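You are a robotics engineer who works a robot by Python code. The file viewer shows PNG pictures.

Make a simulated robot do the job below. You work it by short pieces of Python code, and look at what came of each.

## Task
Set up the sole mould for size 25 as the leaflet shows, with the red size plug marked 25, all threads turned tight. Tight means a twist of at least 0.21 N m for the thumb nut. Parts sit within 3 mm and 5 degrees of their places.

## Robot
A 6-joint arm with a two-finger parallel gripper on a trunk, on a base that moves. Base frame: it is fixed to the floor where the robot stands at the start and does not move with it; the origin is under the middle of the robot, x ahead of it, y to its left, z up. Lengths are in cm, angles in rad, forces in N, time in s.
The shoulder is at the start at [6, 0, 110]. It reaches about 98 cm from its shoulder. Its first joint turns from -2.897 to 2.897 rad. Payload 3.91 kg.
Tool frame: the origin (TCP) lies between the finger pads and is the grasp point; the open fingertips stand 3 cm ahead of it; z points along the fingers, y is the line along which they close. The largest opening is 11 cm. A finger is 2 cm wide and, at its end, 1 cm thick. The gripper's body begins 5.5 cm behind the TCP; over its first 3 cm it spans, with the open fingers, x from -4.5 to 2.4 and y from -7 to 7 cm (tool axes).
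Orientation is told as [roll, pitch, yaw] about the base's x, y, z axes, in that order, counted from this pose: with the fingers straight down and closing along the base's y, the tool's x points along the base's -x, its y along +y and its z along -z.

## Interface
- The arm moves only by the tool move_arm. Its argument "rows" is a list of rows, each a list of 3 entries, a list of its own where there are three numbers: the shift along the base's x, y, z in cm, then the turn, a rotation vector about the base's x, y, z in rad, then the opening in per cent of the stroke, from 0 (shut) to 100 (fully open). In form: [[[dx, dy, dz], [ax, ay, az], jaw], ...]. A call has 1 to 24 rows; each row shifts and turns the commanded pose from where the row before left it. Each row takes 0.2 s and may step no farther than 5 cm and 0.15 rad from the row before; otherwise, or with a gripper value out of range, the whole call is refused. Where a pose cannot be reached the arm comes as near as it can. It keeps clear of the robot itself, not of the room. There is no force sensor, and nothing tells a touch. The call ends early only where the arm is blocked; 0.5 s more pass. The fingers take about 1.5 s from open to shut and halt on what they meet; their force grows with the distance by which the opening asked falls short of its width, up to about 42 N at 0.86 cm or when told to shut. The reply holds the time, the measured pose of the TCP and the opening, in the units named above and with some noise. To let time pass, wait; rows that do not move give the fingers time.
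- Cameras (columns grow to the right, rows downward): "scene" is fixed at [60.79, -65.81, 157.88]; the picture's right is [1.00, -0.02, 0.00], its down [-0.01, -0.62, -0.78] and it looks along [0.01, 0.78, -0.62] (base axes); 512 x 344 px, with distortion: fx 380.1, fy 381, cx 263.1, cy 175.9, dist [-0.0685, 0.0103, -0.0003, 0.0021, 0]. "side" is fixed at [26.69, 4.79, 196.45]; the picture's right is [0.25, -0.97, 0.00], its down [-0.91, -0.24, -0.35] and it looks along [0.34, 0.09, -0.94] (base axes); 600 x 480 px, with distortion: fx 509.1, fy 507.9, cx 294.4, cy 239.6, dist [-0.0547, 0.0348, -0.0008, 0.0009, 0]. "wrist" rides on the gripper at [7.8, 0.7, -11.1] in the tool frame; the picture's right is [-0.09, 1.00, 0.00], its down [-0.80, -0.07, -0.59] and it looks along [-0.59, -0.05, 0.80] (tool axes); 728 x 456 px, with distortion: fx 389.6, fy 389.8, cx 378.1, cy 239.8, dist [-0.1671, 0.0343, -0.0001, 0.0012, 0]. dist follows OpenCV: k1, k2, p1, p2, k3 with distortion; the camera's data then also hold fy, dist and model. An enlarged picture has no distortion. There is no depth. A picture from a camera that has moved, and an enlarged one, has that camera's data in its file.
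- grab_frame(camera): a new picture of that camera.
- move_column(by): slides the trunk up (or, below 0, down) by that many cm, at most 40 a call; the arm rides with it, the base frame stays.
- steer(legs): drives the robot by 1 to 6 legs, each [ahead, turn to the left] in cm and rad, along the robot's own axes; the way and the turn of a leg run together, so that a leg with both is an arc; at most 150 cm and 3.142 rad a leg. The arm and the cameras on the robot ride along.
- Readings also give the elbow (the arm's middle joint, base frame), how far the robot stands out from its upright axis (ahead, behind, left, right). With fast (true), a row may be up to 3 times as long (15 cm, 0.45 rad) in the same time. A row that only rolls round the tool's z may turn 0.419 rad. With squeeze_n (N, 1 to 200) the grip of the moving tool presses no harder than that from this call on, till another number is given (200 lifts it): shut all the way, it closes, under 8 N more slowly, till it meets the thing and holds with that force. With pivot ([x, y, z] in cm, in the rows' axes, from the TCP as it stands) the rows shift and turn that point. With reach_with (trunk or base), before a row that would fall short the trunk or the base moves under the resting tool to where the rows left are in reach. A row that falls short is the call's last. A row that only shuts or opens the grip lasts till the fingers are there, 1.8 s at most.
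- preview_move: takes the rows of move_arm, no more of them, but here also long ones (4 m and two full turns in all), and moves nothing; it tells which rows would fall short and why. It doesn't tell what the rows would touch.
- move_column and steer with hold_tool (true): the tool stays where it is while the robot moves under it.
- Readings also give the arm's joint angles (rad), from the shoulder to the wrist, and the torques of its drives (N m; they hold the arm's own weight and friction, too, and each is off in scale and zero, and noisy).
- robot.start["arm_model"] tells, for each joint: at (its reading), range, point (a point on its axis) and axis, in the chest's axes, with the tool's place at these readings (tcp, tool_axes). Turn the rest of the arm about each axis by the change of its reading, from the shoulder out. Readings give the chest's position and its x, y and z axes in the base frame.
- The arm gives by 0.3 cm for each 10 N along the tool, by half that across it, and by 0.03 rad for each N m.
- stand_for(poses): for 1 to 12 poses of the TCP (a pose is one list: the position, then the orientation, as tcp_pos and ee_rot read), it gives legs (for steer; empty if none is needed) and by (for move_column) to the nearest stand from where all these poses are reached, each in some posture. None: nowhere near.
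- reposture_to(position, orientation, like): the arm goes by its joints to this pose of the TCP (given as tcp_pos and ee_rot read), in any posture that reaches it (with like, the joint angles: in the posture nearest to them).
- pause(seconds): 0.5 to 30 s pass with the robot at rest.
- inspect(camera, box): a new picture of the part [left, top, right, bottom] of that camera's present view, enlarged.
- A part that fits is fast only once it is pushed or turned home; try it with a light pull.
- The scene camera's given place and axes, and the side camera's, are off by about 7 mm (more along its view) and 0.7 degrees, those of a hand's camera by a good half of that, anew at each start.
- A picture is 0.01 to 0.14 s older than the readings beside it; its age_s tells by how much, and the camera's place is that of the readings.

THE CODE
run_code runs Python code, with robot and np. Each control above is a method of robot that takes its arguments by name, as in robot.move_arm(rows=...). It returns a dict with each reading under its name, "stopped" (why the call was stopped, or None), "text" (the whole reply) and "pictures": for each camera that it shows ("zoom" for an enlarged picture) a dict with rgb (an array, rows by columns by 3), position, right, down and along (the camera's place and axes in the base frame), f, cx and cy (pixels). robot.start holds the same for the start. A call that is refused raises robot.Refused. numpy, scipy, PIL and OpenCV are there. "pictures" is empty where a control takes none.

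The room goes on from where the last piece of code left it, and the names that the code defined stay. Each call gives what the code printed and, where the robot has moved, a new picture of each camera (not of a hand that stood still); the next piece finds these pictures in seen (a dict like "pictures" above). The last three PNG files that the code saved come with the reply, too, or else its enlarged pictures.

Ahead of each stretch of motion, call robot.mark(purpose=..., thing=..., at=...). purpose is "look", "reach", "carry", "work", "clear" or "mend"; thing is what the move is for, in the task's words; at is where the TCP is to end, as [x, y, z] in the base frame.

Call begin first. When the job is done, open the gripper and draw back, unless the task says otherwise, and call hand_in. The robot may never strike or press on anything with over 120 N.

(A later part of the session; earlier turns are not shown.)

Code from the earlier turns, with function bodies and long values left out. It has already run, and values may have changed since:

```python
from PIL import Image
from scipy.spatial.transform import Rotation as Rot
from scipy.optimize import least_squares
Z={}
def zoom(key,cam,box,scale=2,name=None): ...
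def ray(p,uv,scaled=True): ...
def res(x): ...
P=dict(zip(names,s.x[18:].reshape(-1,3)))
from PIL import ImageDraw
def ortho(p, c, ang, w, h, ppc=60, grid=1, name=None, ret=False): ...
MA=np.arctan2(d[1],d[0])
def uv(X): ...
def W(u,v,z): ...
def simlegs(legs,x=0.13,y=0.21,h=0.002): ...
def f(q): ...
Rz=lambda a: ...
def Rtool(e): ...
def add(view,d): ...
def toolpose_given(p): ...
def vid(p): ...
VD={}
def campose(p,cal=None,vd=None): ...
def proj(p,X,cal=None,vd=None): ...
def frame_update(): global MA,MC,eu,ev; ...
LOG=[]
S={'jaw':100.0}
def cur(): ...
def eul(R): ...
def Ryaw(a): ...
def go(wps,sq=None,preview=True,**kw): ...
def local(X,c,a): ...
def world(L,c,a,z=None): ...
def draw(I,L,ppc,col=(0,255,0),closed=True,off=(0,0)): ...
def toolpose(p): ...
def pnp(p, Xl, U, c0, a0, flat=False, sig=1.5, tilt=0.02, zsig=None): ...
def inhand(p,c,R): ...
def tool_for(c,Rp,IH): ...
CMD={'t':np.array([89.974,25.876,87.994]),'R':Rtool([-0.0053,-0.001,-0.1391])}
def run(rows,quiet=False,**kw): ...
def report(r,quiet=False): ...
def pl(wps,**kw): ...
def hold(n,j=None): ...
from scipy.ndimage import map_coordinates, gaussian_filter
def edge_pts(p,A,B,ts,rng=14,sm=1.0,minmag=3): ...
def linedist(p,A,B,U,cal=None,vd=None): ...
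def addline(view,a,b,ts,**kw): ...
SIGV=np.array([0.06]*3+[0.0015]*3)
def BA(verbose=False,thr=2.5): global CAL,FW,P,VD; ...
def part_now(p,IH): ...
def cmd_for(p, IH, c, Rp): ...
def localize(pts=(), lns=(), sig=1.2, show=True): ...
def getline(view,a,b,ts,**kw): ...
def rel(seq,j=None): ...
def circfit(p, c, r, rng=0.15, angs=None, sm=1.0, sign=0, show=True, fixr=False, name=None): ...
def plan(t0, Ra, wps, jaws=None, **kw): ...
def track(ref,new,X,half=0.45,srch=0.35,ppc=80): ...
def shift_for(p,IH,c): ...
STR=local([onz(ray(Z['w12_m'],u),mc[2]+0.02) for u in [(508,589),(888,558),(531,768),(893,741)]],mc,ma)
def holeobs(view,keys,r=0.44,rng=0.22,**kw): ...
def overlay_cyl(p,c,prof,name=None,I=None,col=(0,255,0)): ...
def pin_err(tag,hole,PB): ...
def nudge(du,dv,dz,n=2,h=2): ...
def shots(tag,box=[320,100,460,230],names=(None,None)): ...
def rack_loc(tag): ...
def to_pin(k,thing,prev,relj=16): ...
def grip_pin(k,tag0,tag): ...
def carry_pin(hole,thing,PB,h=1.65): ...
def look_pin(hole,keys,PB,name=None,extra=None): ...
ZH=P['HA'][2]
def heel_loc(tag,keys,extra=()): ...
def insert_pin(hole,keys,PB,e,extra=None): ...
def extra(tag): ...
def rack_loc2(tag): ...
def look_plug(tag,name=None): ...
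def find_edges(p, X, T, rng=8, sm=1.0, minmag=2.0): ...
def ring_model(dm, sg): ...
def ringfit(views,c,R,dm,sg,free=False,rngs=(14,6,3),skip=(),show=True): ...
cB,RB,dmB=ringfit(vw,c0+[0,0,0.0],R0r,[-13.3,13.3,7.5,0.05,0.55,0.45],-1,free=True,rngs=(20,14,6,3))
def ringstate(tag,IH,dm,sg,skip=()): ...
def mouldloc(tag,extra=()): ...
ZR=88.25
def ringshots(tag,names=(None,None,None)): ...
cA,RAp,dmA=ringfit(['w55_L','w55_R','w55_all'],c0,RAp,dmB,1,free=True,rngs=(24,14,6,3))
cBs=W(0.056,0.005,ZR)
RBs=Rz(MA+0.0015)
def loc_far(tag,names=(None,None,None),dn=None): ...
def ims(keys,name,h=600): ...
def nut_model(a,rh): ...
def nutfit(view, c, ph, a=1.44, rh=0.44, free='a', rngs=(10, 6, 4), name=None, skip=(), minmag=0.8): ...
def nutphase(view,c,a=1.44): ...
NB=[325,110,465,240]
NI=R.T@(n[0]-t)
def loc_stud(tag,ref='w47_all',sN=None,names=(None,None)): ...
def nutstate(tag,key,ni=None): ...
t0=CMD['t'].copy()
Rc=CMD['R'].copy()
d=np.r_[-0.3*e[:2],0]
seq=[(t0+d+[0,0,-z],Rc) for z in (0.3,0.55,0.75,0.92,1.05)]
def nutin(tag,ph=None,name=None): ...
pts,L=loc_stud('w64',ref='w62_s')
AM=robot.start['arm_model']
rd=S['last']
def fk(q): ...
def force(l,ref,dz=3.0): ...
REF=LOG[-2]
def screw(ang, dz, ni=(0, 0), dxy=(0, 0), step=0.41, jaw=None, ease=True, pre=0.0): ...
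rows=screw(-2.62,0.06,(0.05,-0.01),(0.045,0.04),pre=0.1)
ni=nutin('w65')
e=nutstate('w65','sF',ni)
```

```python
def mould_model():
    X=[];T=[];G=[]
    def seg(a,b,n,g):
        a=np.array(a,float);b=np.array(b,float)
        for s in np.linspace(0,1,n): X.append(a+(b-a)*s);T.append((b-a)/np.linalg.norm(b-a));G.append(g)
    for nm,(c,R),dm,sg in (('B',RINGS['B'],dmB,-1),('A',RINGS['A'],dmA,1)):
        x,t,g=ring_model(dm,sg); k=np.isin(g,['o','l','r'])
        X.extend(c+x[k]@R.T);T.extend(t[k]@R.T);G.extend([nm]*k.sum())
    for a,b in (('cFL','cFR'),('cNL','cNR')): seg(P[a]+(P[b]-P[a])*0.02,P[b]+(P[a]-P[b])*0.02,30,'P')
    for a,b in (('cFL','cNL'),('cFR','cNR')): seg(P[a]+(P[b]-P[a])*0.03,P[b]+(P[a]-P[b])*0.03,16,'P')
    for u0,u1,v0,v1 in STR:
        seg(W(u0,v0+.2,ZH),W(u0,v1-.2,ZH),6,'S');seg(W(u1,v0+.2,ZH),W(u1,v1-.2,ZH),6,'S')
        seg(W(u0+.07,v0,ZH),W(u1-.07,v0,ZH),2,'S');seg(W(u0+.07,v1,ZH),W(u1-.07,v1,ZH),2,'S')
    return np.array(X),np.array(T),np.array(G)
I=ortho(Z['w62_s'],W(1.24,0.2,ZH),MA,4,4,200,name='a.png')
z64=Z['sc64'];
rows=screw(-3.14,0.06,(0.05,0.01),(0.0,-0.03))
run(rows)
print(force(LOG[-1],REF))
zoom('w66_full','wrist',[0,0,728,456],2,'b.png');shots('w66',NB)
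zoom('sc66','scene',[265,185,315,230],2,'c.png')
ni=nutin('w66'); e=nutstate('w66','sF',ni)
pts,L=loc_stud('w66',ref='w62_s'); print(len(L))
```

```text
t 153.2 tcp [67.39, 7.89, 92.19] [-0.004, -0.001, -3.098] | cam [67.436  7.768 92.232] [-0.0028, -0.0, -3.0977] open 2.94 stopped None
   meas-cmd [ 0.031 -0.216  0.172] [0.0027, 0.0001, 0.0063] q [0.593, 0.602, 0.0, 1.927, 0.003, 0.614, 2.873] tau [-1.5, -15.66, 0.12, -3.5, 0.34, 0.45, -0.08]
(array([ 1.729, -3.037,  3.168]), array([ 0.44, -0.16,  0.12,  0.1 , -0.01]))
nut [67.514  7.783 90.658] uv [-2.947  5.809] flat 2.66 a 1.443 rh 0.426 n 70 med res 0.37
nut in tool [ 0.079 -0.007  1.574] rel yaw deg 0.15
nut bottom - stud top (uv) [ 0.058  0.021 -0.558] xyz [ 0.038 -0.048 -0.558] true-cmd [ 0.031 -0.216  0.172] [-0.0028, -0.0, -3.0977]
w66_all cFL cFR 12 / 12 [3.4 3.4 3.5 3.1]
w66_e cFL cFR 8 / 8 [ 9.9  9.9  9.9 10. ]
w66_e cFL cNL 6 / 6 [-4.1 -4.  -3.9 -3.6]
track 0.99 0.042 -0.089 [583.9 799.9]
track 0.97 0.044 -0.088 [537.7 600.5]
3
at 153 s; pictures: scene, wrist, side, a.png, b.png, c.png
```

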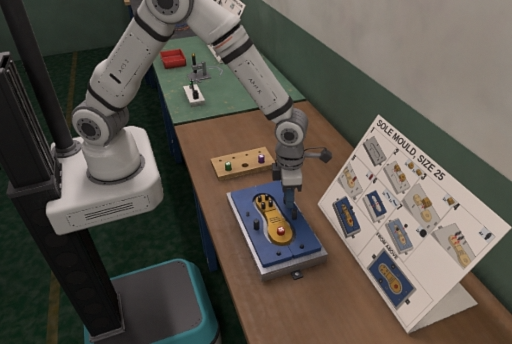

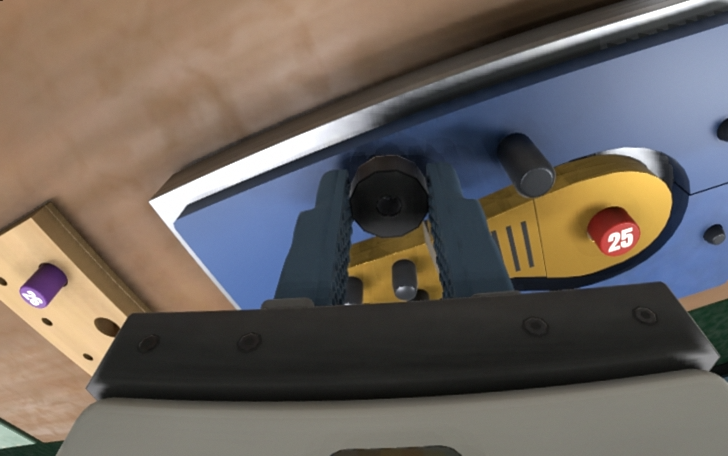

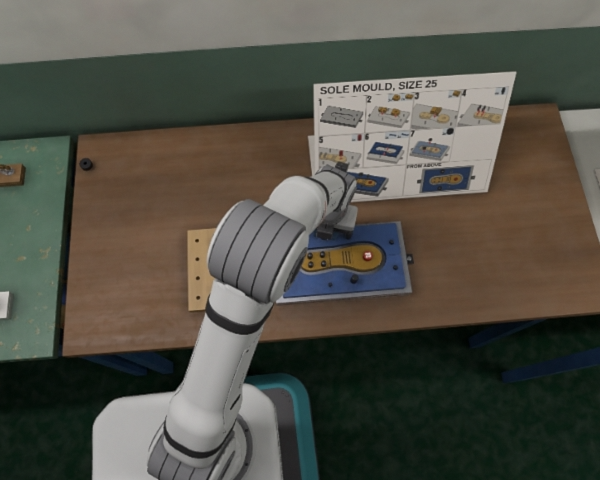

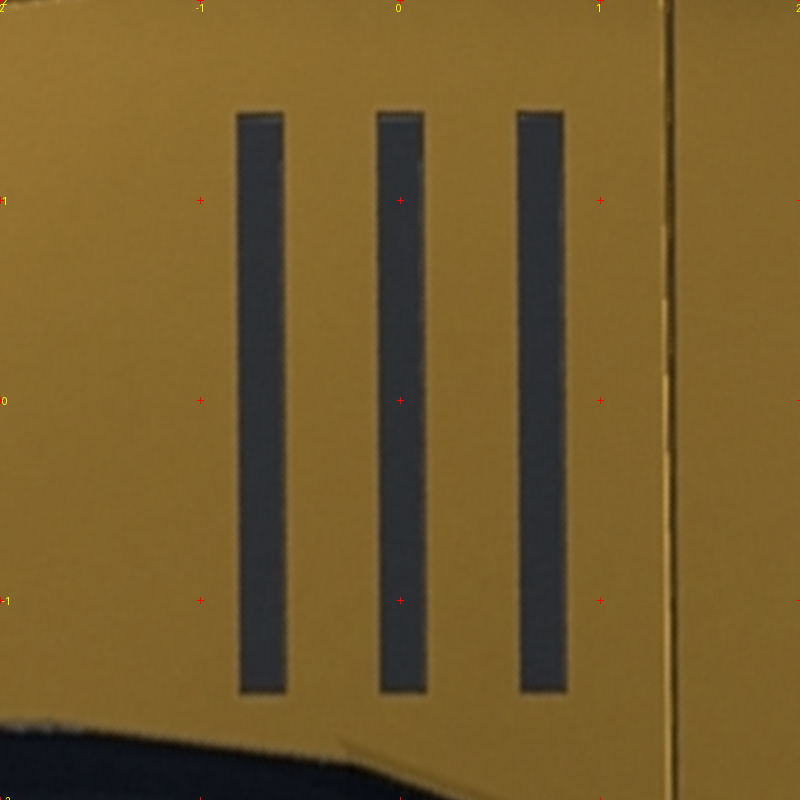

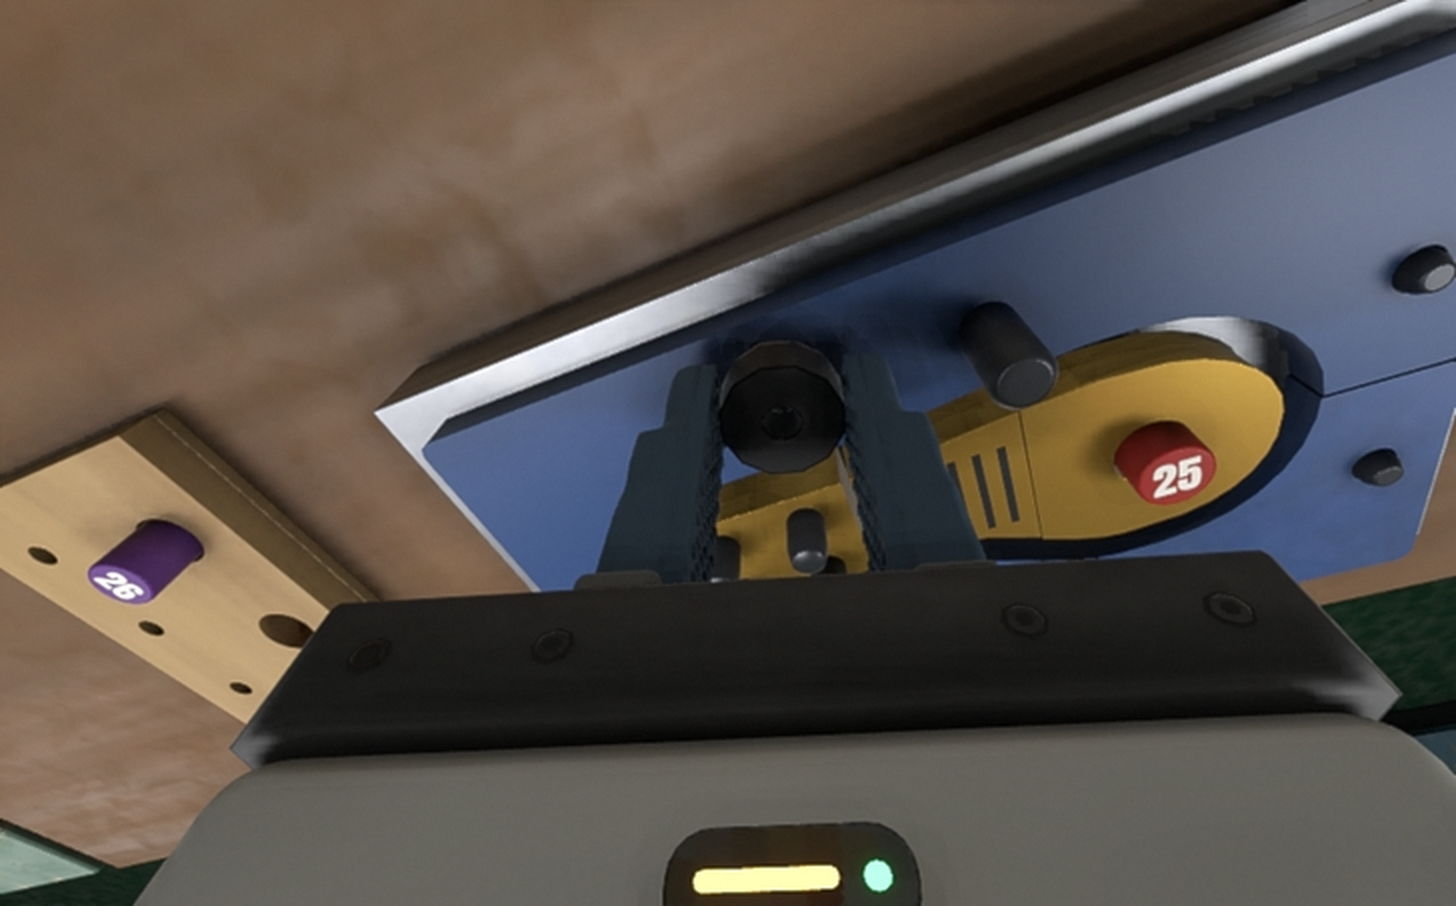

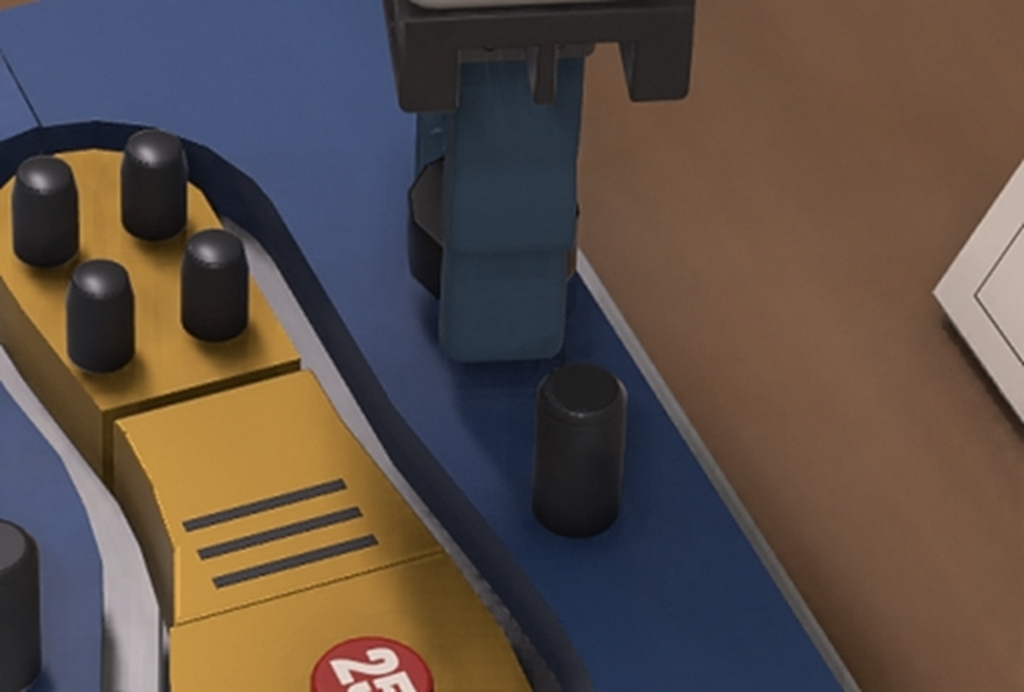

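```python
localize(pts,L); ni=nutin('w66'); e=nutstate('w66','sF',ni)
STR=[(1.24+a-0.118,1.24+a+0.118,0.2-1.47,0.2+1.44) for a in (-0.692,0.008,0.708)]
RINGS={'B':(cBs,RBs),'A':(W(0.02,-0.03,ZR),Rz(MA+0.002))}
def autoloc(tag,groups='PS',show=True,rngs=(10,5,3),fitrings=False):
    views=[tag+'_u',tag+'_v']
    if views[0] not in Z:
        zoom(views[0],'wrist',[0,0,480,300],2);zoom(views[1],'wrist',[248,0,728,300],2)
    v=vid(Z[views[0]]); X,T,G=mould_model(); k=np.array([g in groups for g in G]); X,T,G=X[k],T[k],G[k]
    x=VD.get(v,np.zeros(6)); VD[v]=x
    for rng in rngs:
        R_,C_=campose(Z[views[0]]); Y=(X-C_)@R_.T; a=Y[:,0]/Y[:,2]; b=Y[:,1]/Y[:,2]
        vis=(Y[:,2]>3)&(b<0.11-0.06*a)&~((a>-0.2-0.55*(b+0.2))&(a<0.26+0.55*(b+0.2))&(b>-0.25))
        ob=[]
        for w_ in views:
            U,n,ok=find_edges(Z[w_],X,T,rng=rng,minmag=3); q=dict(Z[w_]);q['scale']=1; ok&=vis; ob.append((q,U,n,ok))
        def f(x):
            return np.concatenate([((proj(q,X[ok],None,{v:x})-U[ok])*n[ok]).sum(1)/0.5 for q,U,n,ok in ob if ok.any()]+[x/SIGV])
        s=least_squares(f,x,loss='cauchy',f_scale=2.0 if rng>6 else 1.0,x_scale=SIGV); x=s.x; VD[v]=x
    Gs=np.concatenate([G[ok] for q,U,n,ok in ob]); r=s.fun[:-6]*0.5
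    if show: print('autoloc',x[:3].round(3),x[3:].round(4).tolist(),{str(g):(int((np.abs(r[Gs==g])<0.7).sum()),int((Gs==g).sum())) for g in np.unique(Gs)})
autoloc('w66',groups='PSAB'); ni=nutin('w66'); e=nutstate('w66','sF',ni)
print(vid(Z['w66_u'])==vid(Z['w66_p']),SIGV)
```

```text
view delta [ 0.047  0.038 -0.002] [0.0012, -0.0006, -0.0007] res [ 0.3 -0.3 -0.2 -0.5 -0.9 -1.  -1.1 -1.6  0.7  0.6  0.3  0.3 -0.2 -0.2 -0.2  0.1]
nut [67.565  7.84  90.646] uv [-2.985  5.875] flat 2.65 a 1.443 rh 0.426 n 70 med res 0.41
nut in tool [ 0.075 -0.006  1.579] rel yaw deg 0.17
nut bottom - stud top (uv) [ 0.018  0.089 -0.57 ] xyz [ 0.09   0.012 -0.57 ] true-cmd [ 0.084 -0.16   0.166] [-0.0039, 0.0006, -3.0984]
autoloc [ 0.236 -0.021 -0.158] [0.0028, 0.0136, -0.0025] {'A': (35, 38), 'B': (6, 6), 'P': (41, 46), 'S': (12, 12)}
nut [67.624  7.816 90.664] uv [-2.943  5.923] flat 2.64 a 1.443 rh 0.425 n 70 med res 0.56
nut in tool [ 0.123 -0.004  1.517] rel yaw deg 0.27
nut bottom - stud top (uv) [ 0.049  0.113 -0.553] xyz [ 0.123 -0.009 -0.553] true-cmd [ 0.117 -0.186  0.122] [-0.0062, -0.0135, -3.1002]
True [0.06  0.06  0.06  0.002 0.002 0.002]
at 153 s; pictures: 485_zoom.png, 486_zoom.png
```

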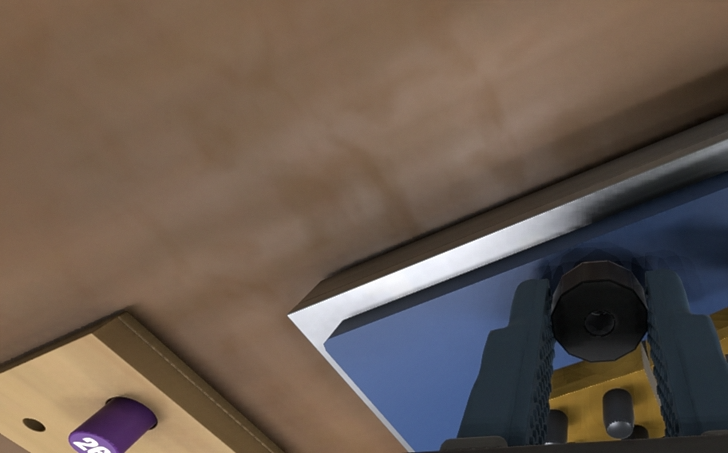

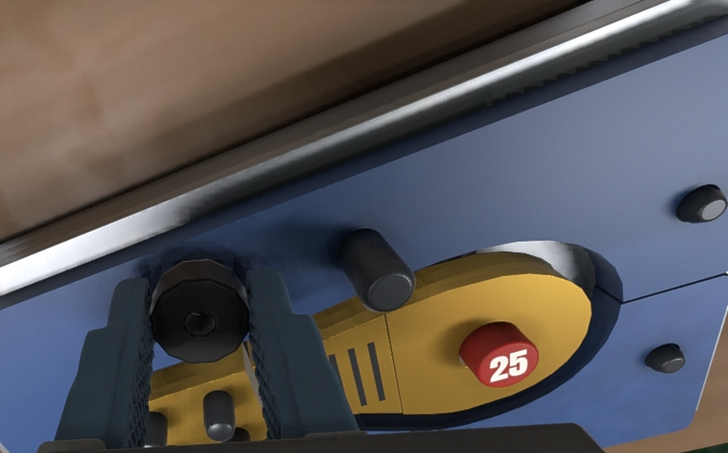

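```python
localize(pts,L,show=False)
STK=np.radians(330)
rows=[[[0,0,0],[0,0,0],34]]+screw(STK,-0.14,(0.05,0.01),(0.01,-0.02),jaw=34,step=0.415)
run(rows+hold(1,34))
zoom('w67_full','wrist',[0,0,728,456],2,'a.png');shots('w67',NB)
zoom('sc67','scene',[265,185,315,230],2,'b.png')
pts,L=loc_stud('w67',ref='w62_s'); localize(pts,L)
ni=nutin('w67',name='c.png'); e=nutstate('w67','sF',ni)
```

```text
t 157.3 tcp [67.31, 7.98, 92.14] [0.003, -0.002, 2.667] | cam [67.475  8.026 92.082] [0.003, 0.0021, 2.663] open 3.72 stopped None
   meas-cmd [ 0.049  0.037 -0.118] [-0.0036, -0.0004, 0.0074] q [0.588, 0.6, 0.0, 1.932, -0.003, 0.611, -2.88] tau [-0.36, -17.89, 0.16, -5.12, 0.02, -0.15, -0.09]
w67_all cFL cFR 12 / 12 [-7.  -7.1 -7.5 -8. ]
w67_e cFL cFR 8 / 8 [-12.5 -12.6 -13.  -13.1]
track 0.99 -0.075 0.145 [857.  472.2]
track 0.98 -0.068 0.124 [670.4 300.6]
view delta [-0.062 -0.083  0.03 ] [-0.0008, 0.0009, 0.001] res [ 0.7  0.1 -0.5 -0.2 -1.2 -0.9 -1.  -0.9 -0.   0.3  0.5  0.8]
nut [67.54   7.803 90.591] uv [-2.957  5.84 ] flat 2.41 a 1.443 rh 0.488 n 69 med res 0.51
nut in tool [0.182 0.039 1.524] rel yaw deg -0.22
nut bottom - stud top (uv) [ 0.06   0.047 -0.625] xyz [ 0.064 -0.041 -0.625] true-cmd [-0.028 -0.061 -0.085] [0.0041, 0.0016, 2.664]
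at 157 s; pictures: scene, wrist, side, a.png, b.png, c.png
```

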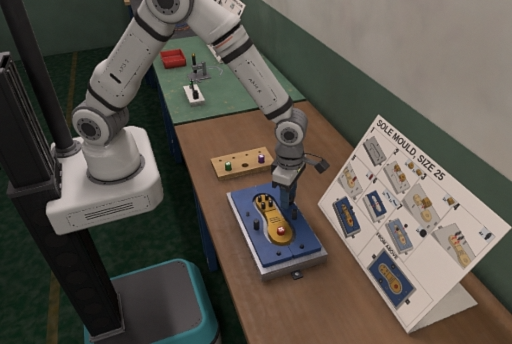

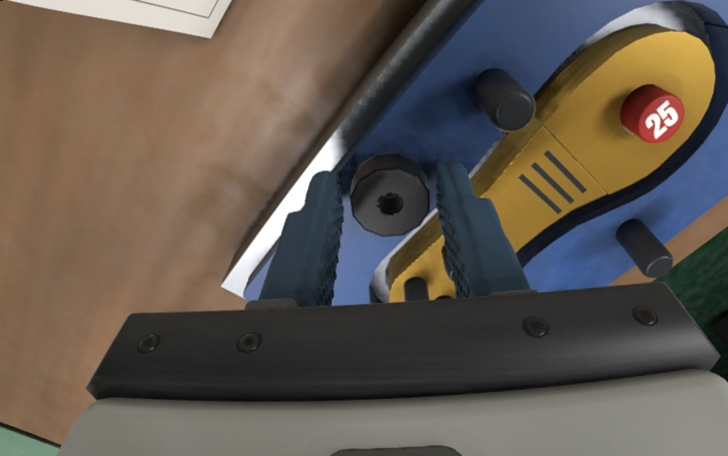

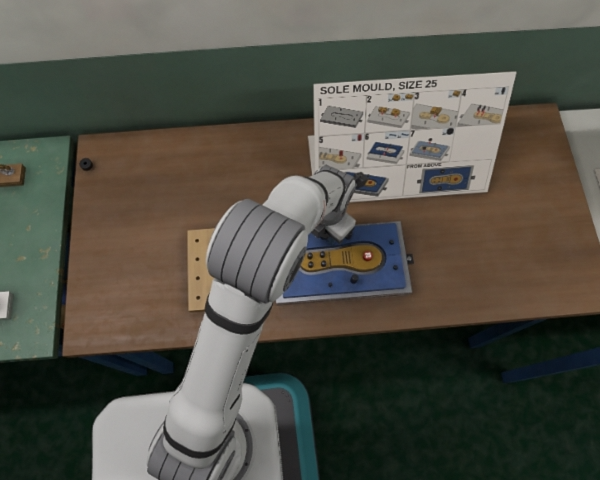

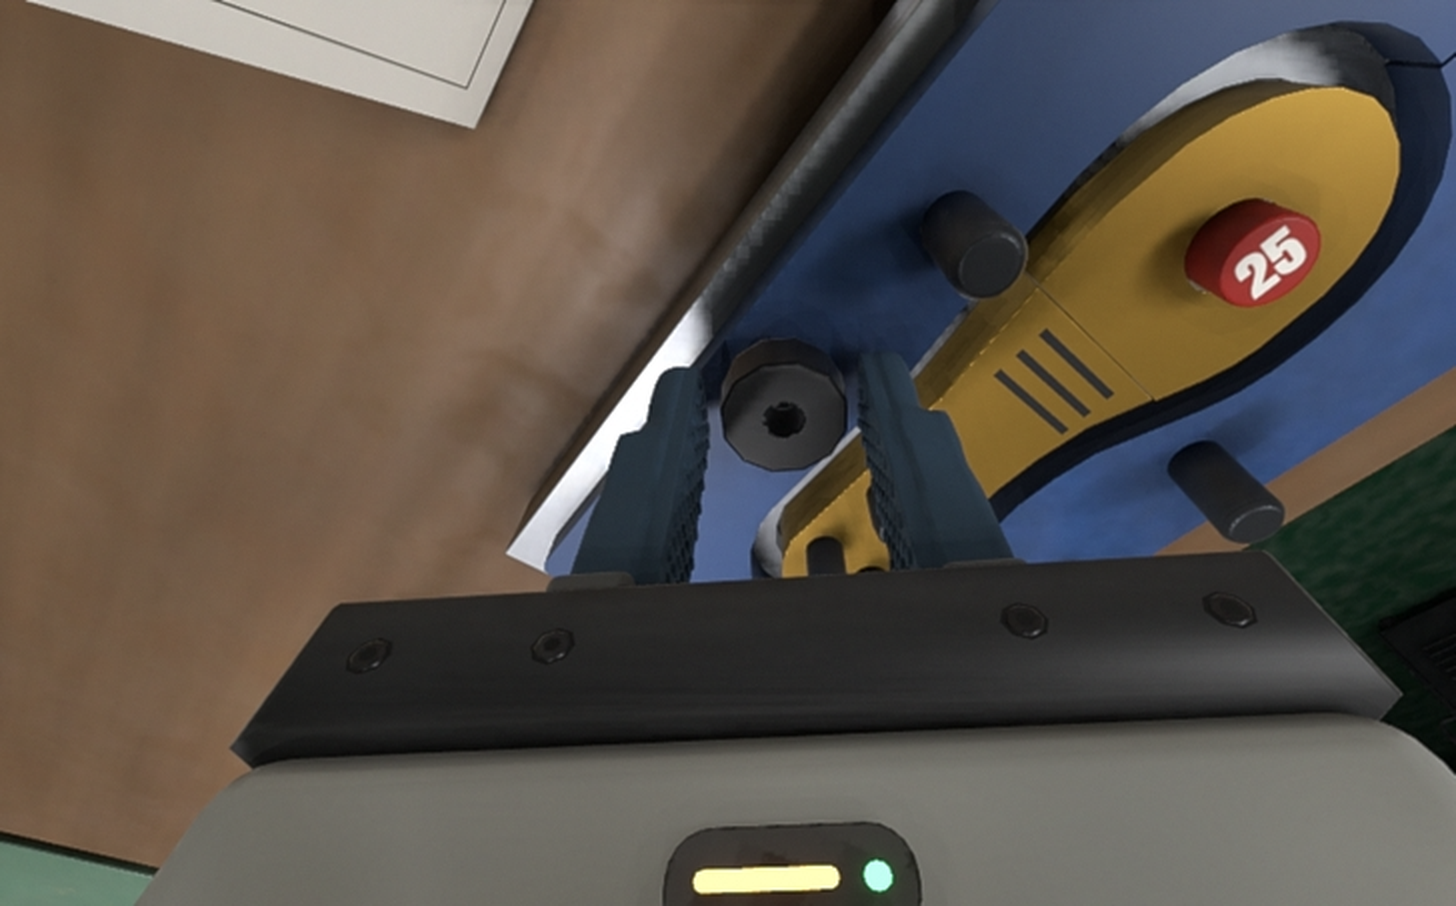

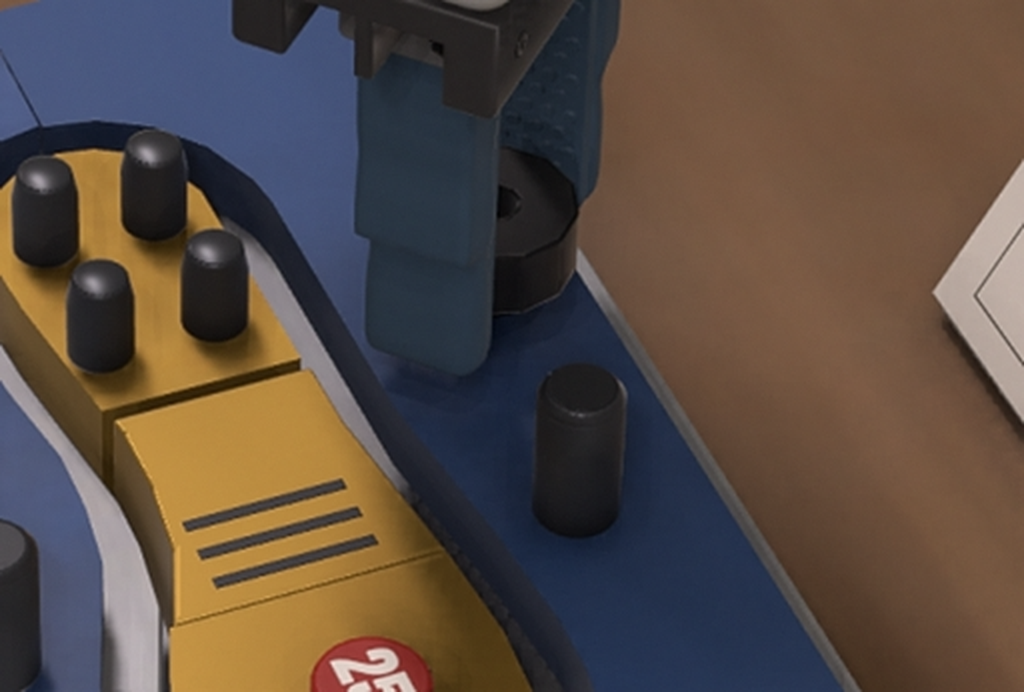

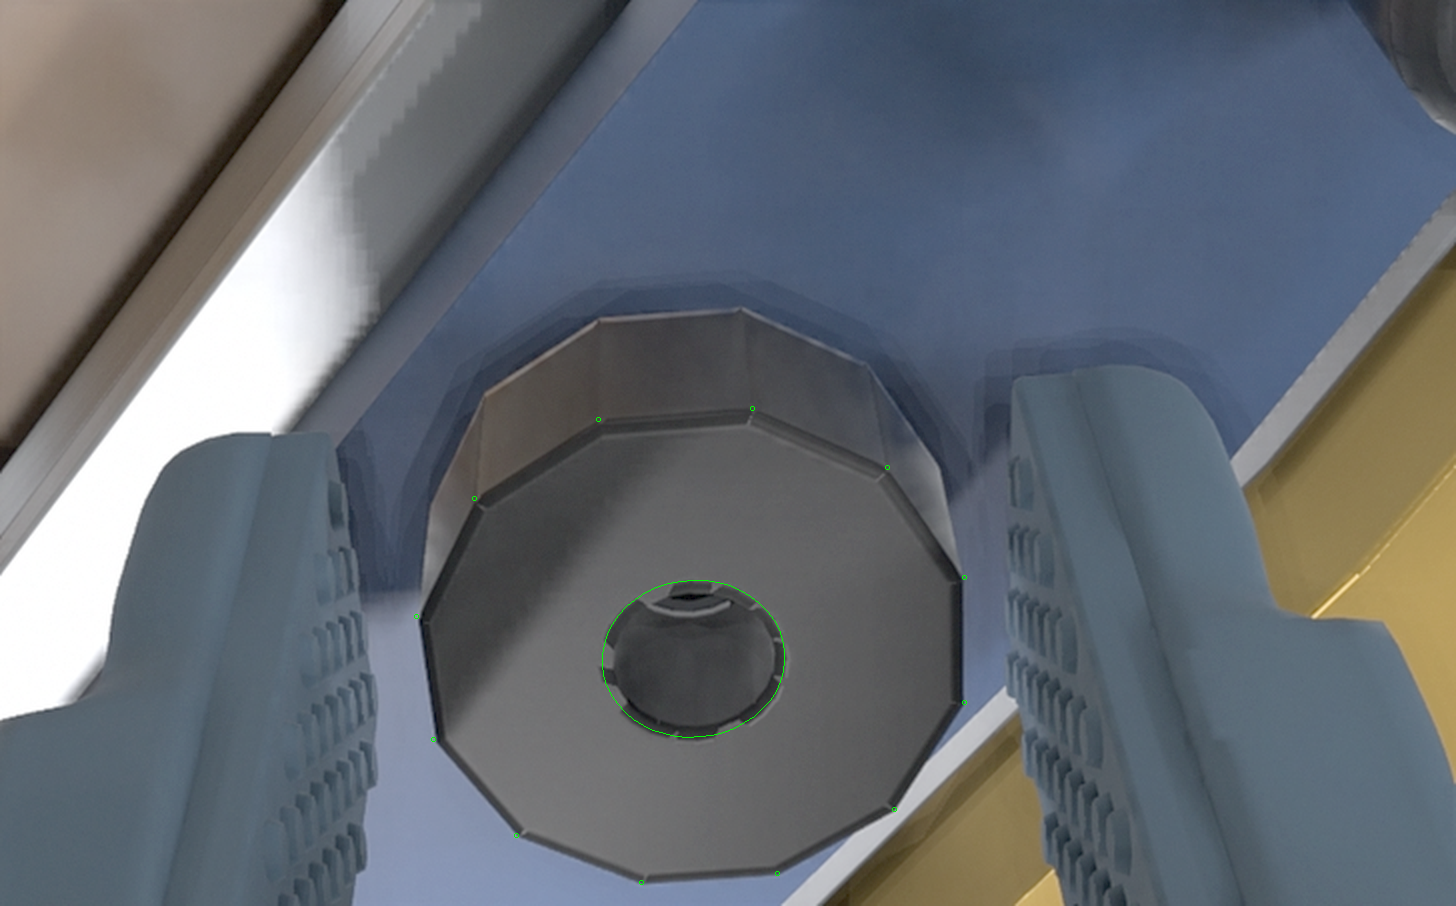

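```python
HIST=[]
def after(tag,key,box,loc=True,ref='w62_s'):
    shots(tag,NB); zoom('sc'+tag[1:],'scene',box,2)
    if loc:
        pts,L=loc_stud(tag,ref=ref); localize(pts,L,show=False)
    ni=nutin(tag); e=nutstate(tag,key,ni); return ni,e
BF=[265,185,315,230]
def stroke(ang,ni=(0.06,0.0),dxy=(0,0),step=0.415):
    run(screw(-ang,0.125*ang/(2*np.pi),ni,dxy,step=step,jaw=0)); l=LOG[-1]
    print('   F',force(l,REF)[0].round(1),'tau7',l[6][6],'yaw lag',l[9][2].round(4)); return l[6][6]
def back(ang,ni=(0.06,0.0),dxy=(0,0),dz=0.0):
    run([[[0,0,0],[0,0,0],34]]+screw(ang,dz,ni,dxy,jaw=34,step=0.415))
t0=CMD['t'].copy();Rc=CMD['R'].copy()
run(rel([(t0+Rc@[0.08,0.03,-0.03],Rc)])+[[[0,0,0],[0,0,0],0]],quiet=True)
tq=stroke(STK); ni,e=after('w68','sF',BF)
if tq<0.02:
    back(STK); ni,e=after('w69','sF',BF)
    run([[[0,0,0],[0,0,0],0]],quiet=True)
    tq=stroke(STK); ni,e=after('w70','sF',BF)
zoom('tmp','wrist',[200,80,580,300],2,'a.png'); zoom('tmp2','scene',BF,2,'b.png')
```

```text
t 161.8 tcp [67.44, 7.95, 92.14] [0.003, -0.002, -3.101] | cam [67.538  7.991 92.04 ] [0.0018, 0.0024, -3.1032] open 2.8 stopped None
   meas-cmd [ 0.062  0.096 -0.075] [-0.0017, -0.0025, 0.0008] q [0.592, 0.602, 0.0, 1.929, -0.005, 0.609, 2.887] tau [-0.42, -17.22, 0.24, -5.77, 0.02, -0.19, -0.12]
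   F [-0.5 -0.2  0.7] tau7 -0.12 yaw lag 0.0008
w68_all cFL cFR 12 / 12 [-6.1 -6.5 -6.6 -7.5]
w68_e cFL cFR 8 / 8 [-10.1 -10.5 -11.1 -11.4]
w68_e cFL cNL 7 / 7 [3.4 3.5 3.5 3.6]
track 0.99 -0.162 0.17 [586.5 804. ]
track 0.98 -0.159 0.142 [538.9 605.2]
nut [67.567  7.849 90.529] uv [-2.992  5.881] flat 2.87 a 1.443 rh 0.422 n 71 med res 0.45
nut in tool [ 0.034 -0.008  1.621] rel yaw deg 0.64
nut bottom - stud top (uv) [ 0.023  0.093 -0.687] xyz [ 0.096  0.009 -0.687] true-cmd [ 0.055 -0.052  0.035] [0.0023, 0.0019, -3.1027]
t 165.7 tcp [67.48, 8.04, 91.99] [0.001, 0.001, 2.664] | cam [67.458  7.879 92.006] [-0.0001, 0.0005, 2.6622] open 3.74 stopped None
   meas-cmd [-0.025 -0.045 -0.109] [-0.0002, -0.0004, 0.0066] q [0.592, 0.604, 0.0, 1.93, 0.002, 0.607, -2.883] tau [0.15, -18.14, 0.47, -5.67, 0.04, -0.02, -0.11]
w69_all cFL cFR 12 / 12 [-0.6 -1.  -1.1 -1.4]
w69_e cFL cFR 8 / 8 [1.  1.  0.6 0.6]
track 1.0 0.001 -0.014 [863.8 486.2]
track 0.98 0.002 -0.013 [674.9 314.4]
nut [67.555  7.803 90.508] uv [-2.953  5.854] flat 2.55 a 1.443 rh 0.487 n 64 med res 0.5
nut in tool [0.125 0.019 1.47 ] rel yaw deg 0.05
nut bottom - stud top (uv) [ 0.058  0.065 -0.709] xyz [ 0.08  -0.033 -0.709] true-cmd [-0.031 -0.047 -0.138] [0.0, 0.0006, 2.6616]
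t 170.2 tcp [67.4, 7.88, 91.88] [-0.004, -0.007, -3.102] | cam [67.455  7.87  91.869] [-0.0021, -0.0048, -3.1019] open 2.8 stopped None
   meas-cmd [-0.021 -0.024 -0.131] [0.0019, 0.0048, 0.0021] q [0.593, 0.609, 0.0, 1.925, 0.002, 0.614, 2.876] tau [0.85, -19.24, 0.18, -9.28, -0.45, -0.91, -0.04]
   F [-3.2  3.5 -3.8] tau7 -0.04 yaw lag 0.0021
w70_all cFL cFR 12 / 12 [-1.9 -2.  -2.  -2.4]
w70_e cFL cFR 8 / 8 [-1.  -1.1 -1.4 -1.1]
w70_e cFL cNL 6 / 6 [-1.6 -1.5 -1.5 -1.4]
track 0.99 -0.056 0.029 [594.  813.7]
track 0.97 -0.053 0.022 [547.2 613.5]
nut [67.571  7.852 90.424] uv [-2.994  5.885] flat 2.84 a 1.443 rh 0.423 n 65 med res 0.39
nut in tool [ 0.105 -0.015  1.494] rel yaw deg 0.54
nut bottom - stud top (uv) [ 0.008  0.089 -0.792] xyz [ 0.086  0.022 -0.792] true-cmd [-0.002 -0.066 -0.082] [-0.0031, -0.0047, -3.1015]
at 170 s; pictures: scene, wrist, side, a.png, b.png
```

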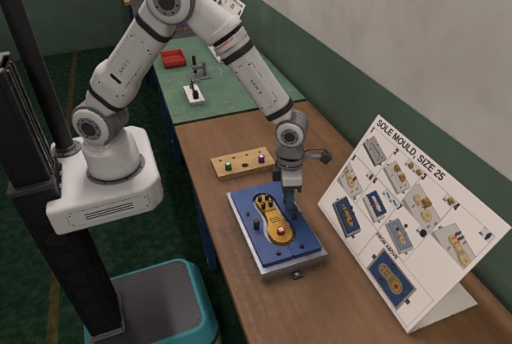

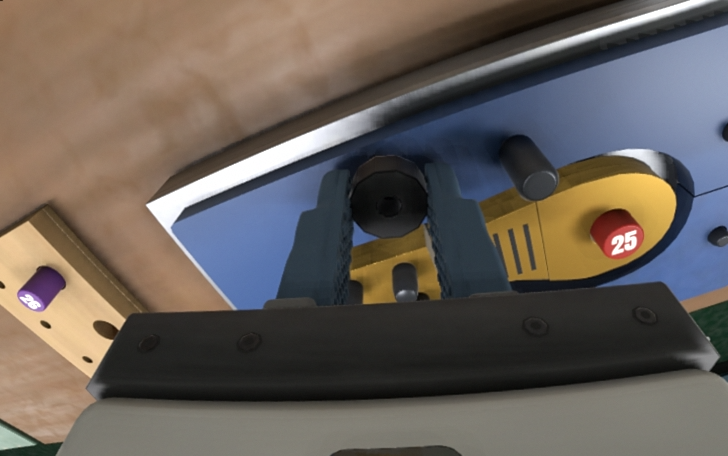

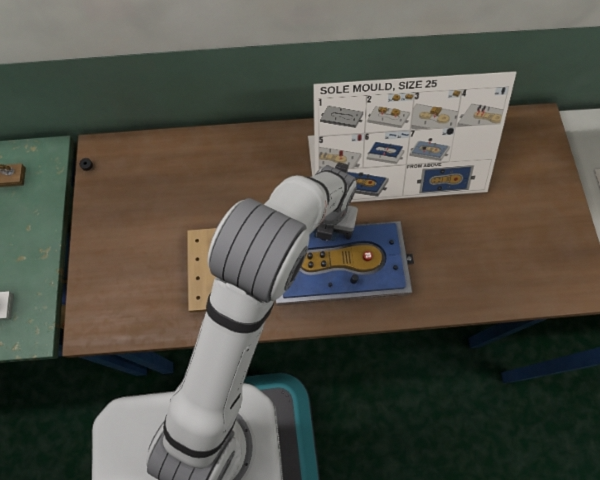

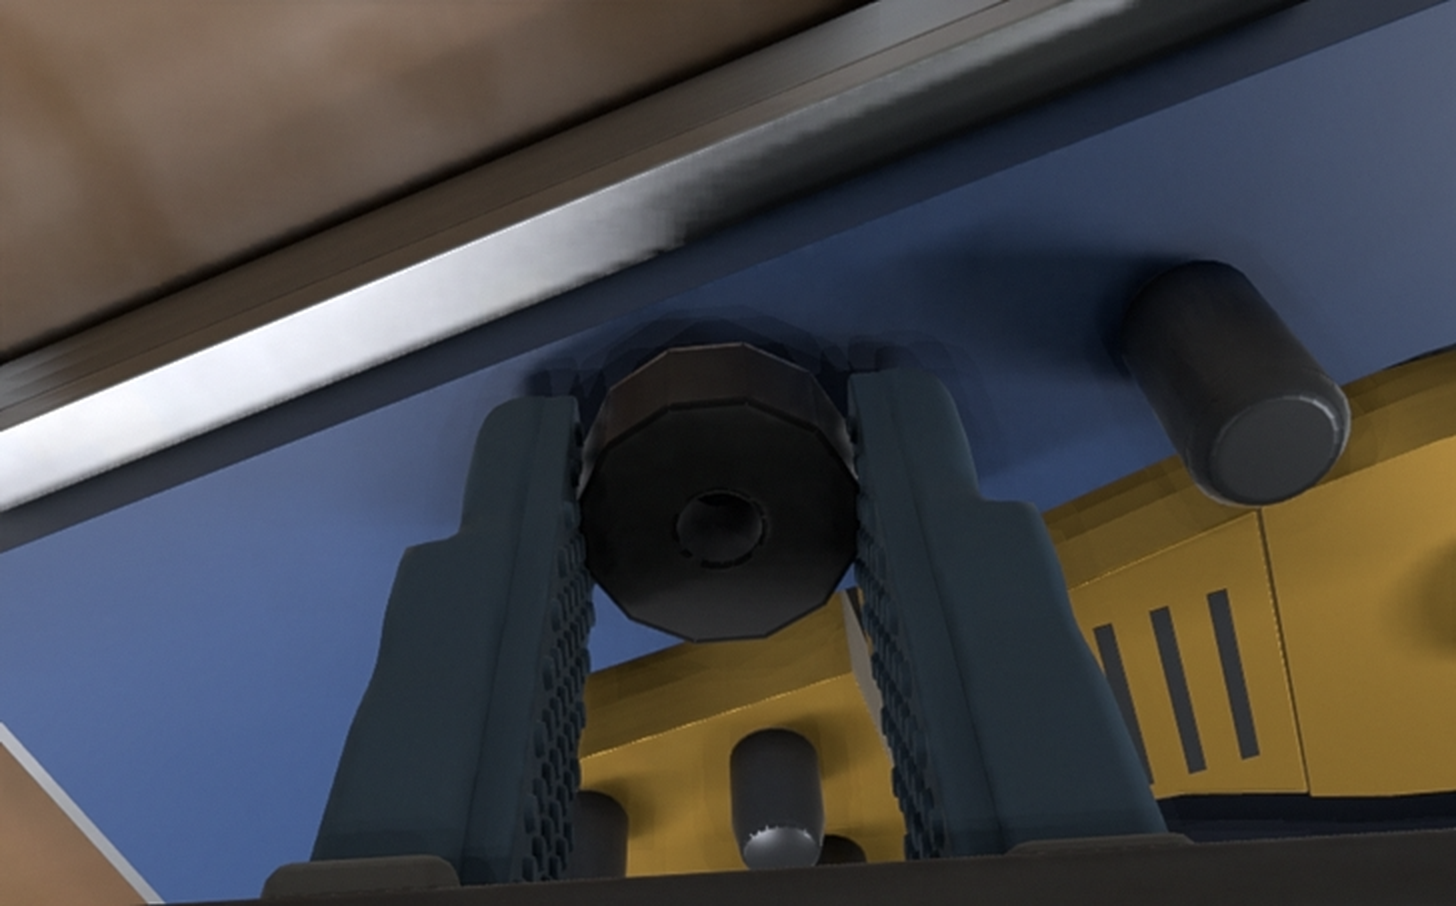

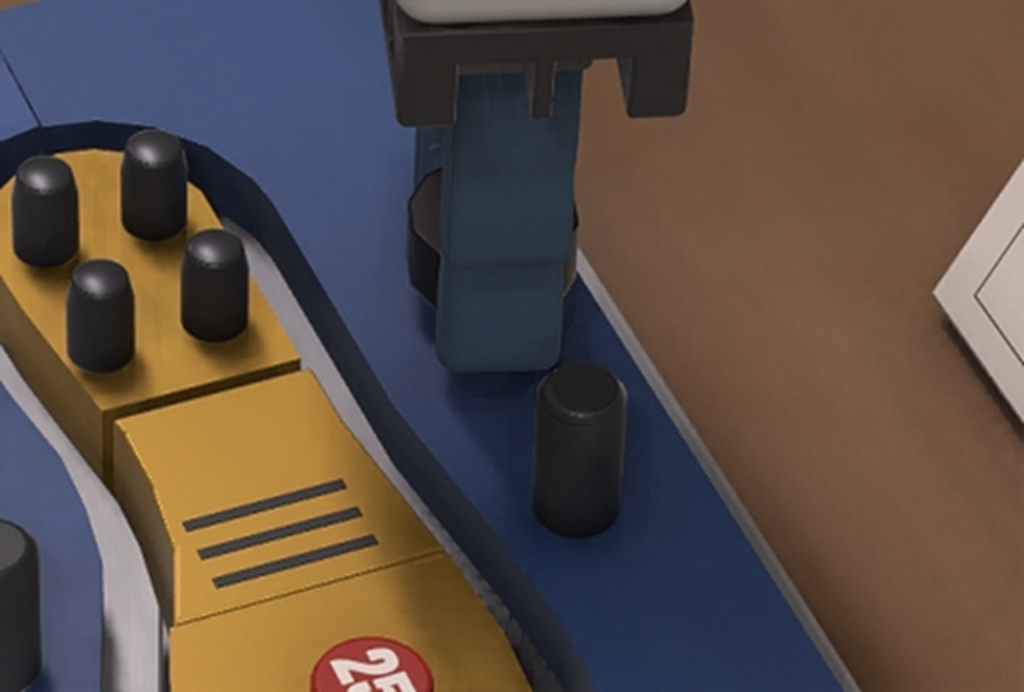

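```python
def nutz(view,key,ph,zs=np.arange(90.0,90.9,0.01),name=None):
    p=Z[view];q=dict(p);q['scale']=1;img=gaussian_filter(p['rgb'].astype(float),(0.8,0.8,0)); gm=np.sqrt(sum(np.square(g).sum(2) for g in np.gradient(img,axis=(0,1))))
    X,T,G=nut_model(1.449,0.44); X=X@Rz(ph).T; nx=X[:,0]; out=[]
    for z in zs:
        top=X[(G<12)&(nx>0.45)&(X[:,1]>0.2)]+np.r_[P[key][:2],z-0.04]; bot=X[(G<12)&(nx>0.3)&(X[:,1]<-0.3)]+np.r_[P[key][:2],z-1.26]
        u=proj(q,bot); out.append(map_coordinates(gm,[u[:,1],u[:,0]],order=1).mean())
    z=zs[np.argmax(out)]
    if name:
        I=Image.fromarray(p['rgb']); I=I.resize((I.width*2,I.height*2),Image.LANCZOS).point(lambda v:int(255*(v/255)**0.6)); d=ImageDraw.Draw(I)
        th=ph+np.pi/12+np.arange(13)*np.pi/6
        for dz in (0.04,1.26):
            pp=dict(p);pp['scale']=2
            for x,y in proj(pp,np.r_[P[key][:2],z-dz]+np.stack([np.cos(th),np.sin(th),0*th],1)*1.5): d.ellipse([x-1.5,y-1.5,x+1.5,y+1.5],outline=(0,255,0))
        I.save(name)
    return round(z,2)
for v in ('sc64','sc67','sc69'): print(v,nutz(v,'sF',np.radians(2.5),name='a.png'))
P['tmpn']=np.r_[83.571,31.601,0]
print('on table',nutz('n1s','tmpn',np.radians(26.56),zs=np.arange(85.5,86.1,0.01),name='b.png'))
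```

```text
sc64 90.7
sc67 90.59
sc69 90.47
on table 85.77
at 170 s; pictures: a.png, b.png
```

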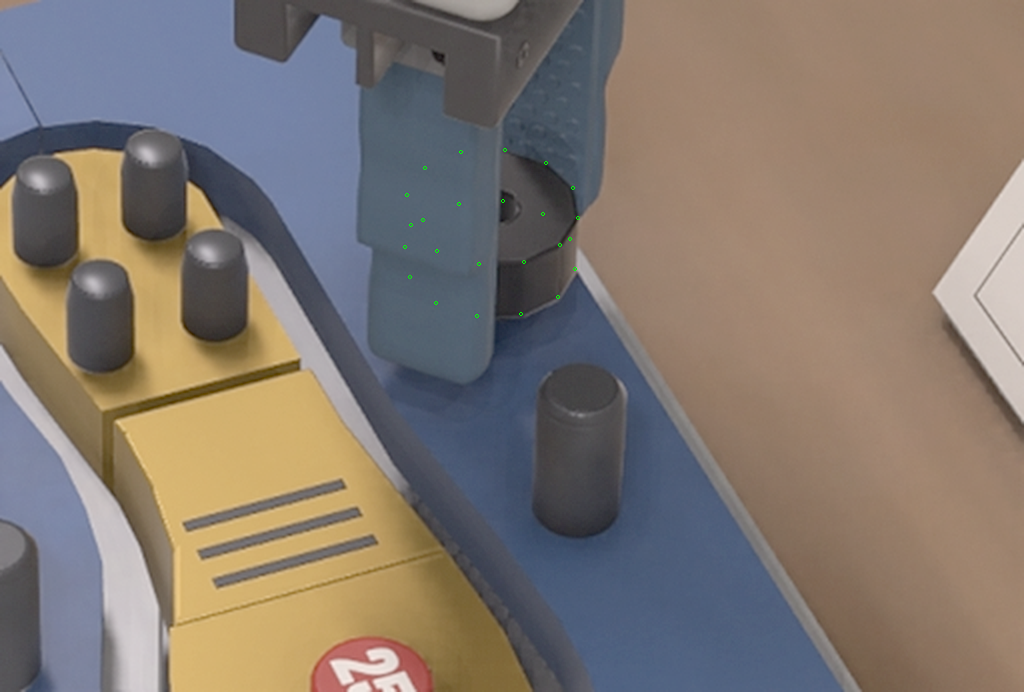

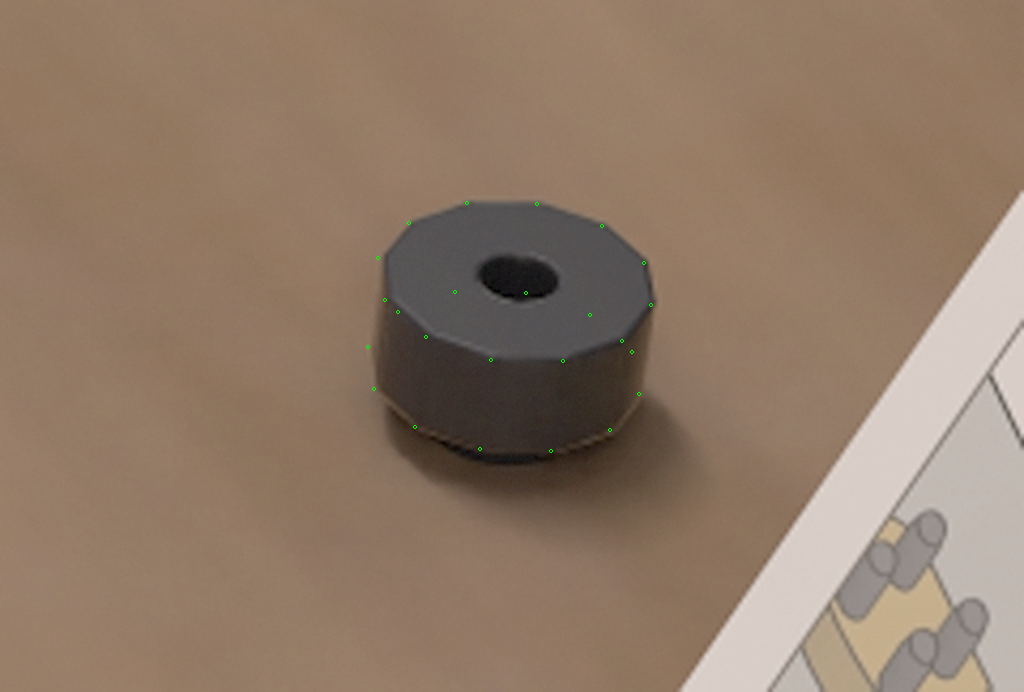

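```python
back(STK,dxy=(0.03,-0.02),dz=-0.03); zoom('sc71','scene',BF,2); print('z',nutz('sc71','sF',np.radians(2.5)))
run([[[0,0,0],[0,0,0],0]],squeeze_n=16)
tq=stroke(STK); shots('w72',NB); nutin('w72')
if tq<0.03:
    back(STK,dz=-0.03); ni,e=after('w73','sF',BF); print('z',nutz('sc73','sF',np.radians(2.5),name='b.png'))
zoom('tmp','wrist',[200,80,580,300],2,'a.png')
```

```text
t 174.2 tcp [67.4, 7.86, 91.9] [0.002, -0.003, 2.661] | cam [67.39   7.866 91.796] [-0.0009, 0.0019, 2.6613] open 3.7 stopped None
   meas-cmd [-0.122 -0.039 -0.234] [-0.0001, -0.0021, 0.0057] q [0.592, 0.607, 0.0, 1.929, -0.002, 0.607, -2.88] tau [-0.59, -17.37, 0.27, -5.82, 0.03, -0.13, -0.11]
z 90.36
t 175.5 tcp [67.44, 7.91, 91.87] [0.002, -0.003, 2.661] | cam [67.438  7.907 91.768] [-0.001, 0.0017, 2.6615] open 2.91 stopped None
   meas-cmd [-0.075  0.003 -0.262] [0.0001, -0.002, 0.0059] q [0.592, 0.607, 0.0, 1.929, -0.002, 0.607, -2.88] tau [-0.58, -18.86, 0.58, -6.63, 0.01, -0.07, -0.13]
t 178.9 tcp [67.45, 7.87, 91.66] [0.002, -0.002, -3.101] | cam [67.496  7.886 91.825] [0.0023, 0.0005, -3.1021] open 2.91 stopped None
   meas-cmd [-0.01   0.011 -0.09 ] [-0.0023, -0.0006, 0.0019] q [0.592, 0.611, 0.0, 1.929, -0.003, 0.604, 2.882] tau [-0.45, -18.88, 0.26, -7.45, -0.08, -0.42, -0.06]
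   F [-1.5  0.4 -2.9] tau7 -0.06 yaw lag 0.0019
nut [67.555  7.893 90.331] uv [-3.038  5.883] flat 2.78 a 1.443 rh 0.419 n 67 med res 0.37
nut in tool [ 0.058 -0.008  1.493] rel yaw deg 0.52
t 183.1 tcp [67.42, 7.84, 91.92] [0.003, -0.003, 2.655] | cam [67.526  7.763 91.752] [0.0033, -0.0031, 2.6549] open 3.74 stopped None
   meas-cmd [ 0.014 -0.142 -0.192] [-0.0015, 0.0043, -0.0007] q [0.592, 0.611, 0.0, 1.923, -0.005, 0.611, -2.871] tau [-0.05, -17.83, -0.13, -5.57, -0.06, -0.09, -0.1]
w73_all cFL cFR 12 / 12 [1.  1.  0.6 0.6]
w73_e cFL cFR 7 / 7 [4.6 4.5 4.5 4.5]
track 0.99 -0.01 0.035 [860.8 501.7]
track 0.99 -0.01 0.013 [669.9 333. ]
nut [67.542  7.804 90.259] uv [-2.958  5.842] flat 3.11 a 1.443 rh 0.491 n 63 med res 0.51
nut in tool [-0.044 -0.04   1.557] rel yaw deg 1.07
nut bottom - stud top (uv) [ 0.052  0.044 -0.958] xyz [ 0.059 -0.035 -0.958] true-cmd [ 0.057 -0.153 -0.129] [0.0037, -0.003, 2.6536]
z 90.24
at 183 s; pictures: scene, wrist, side, b.png, a.png
```

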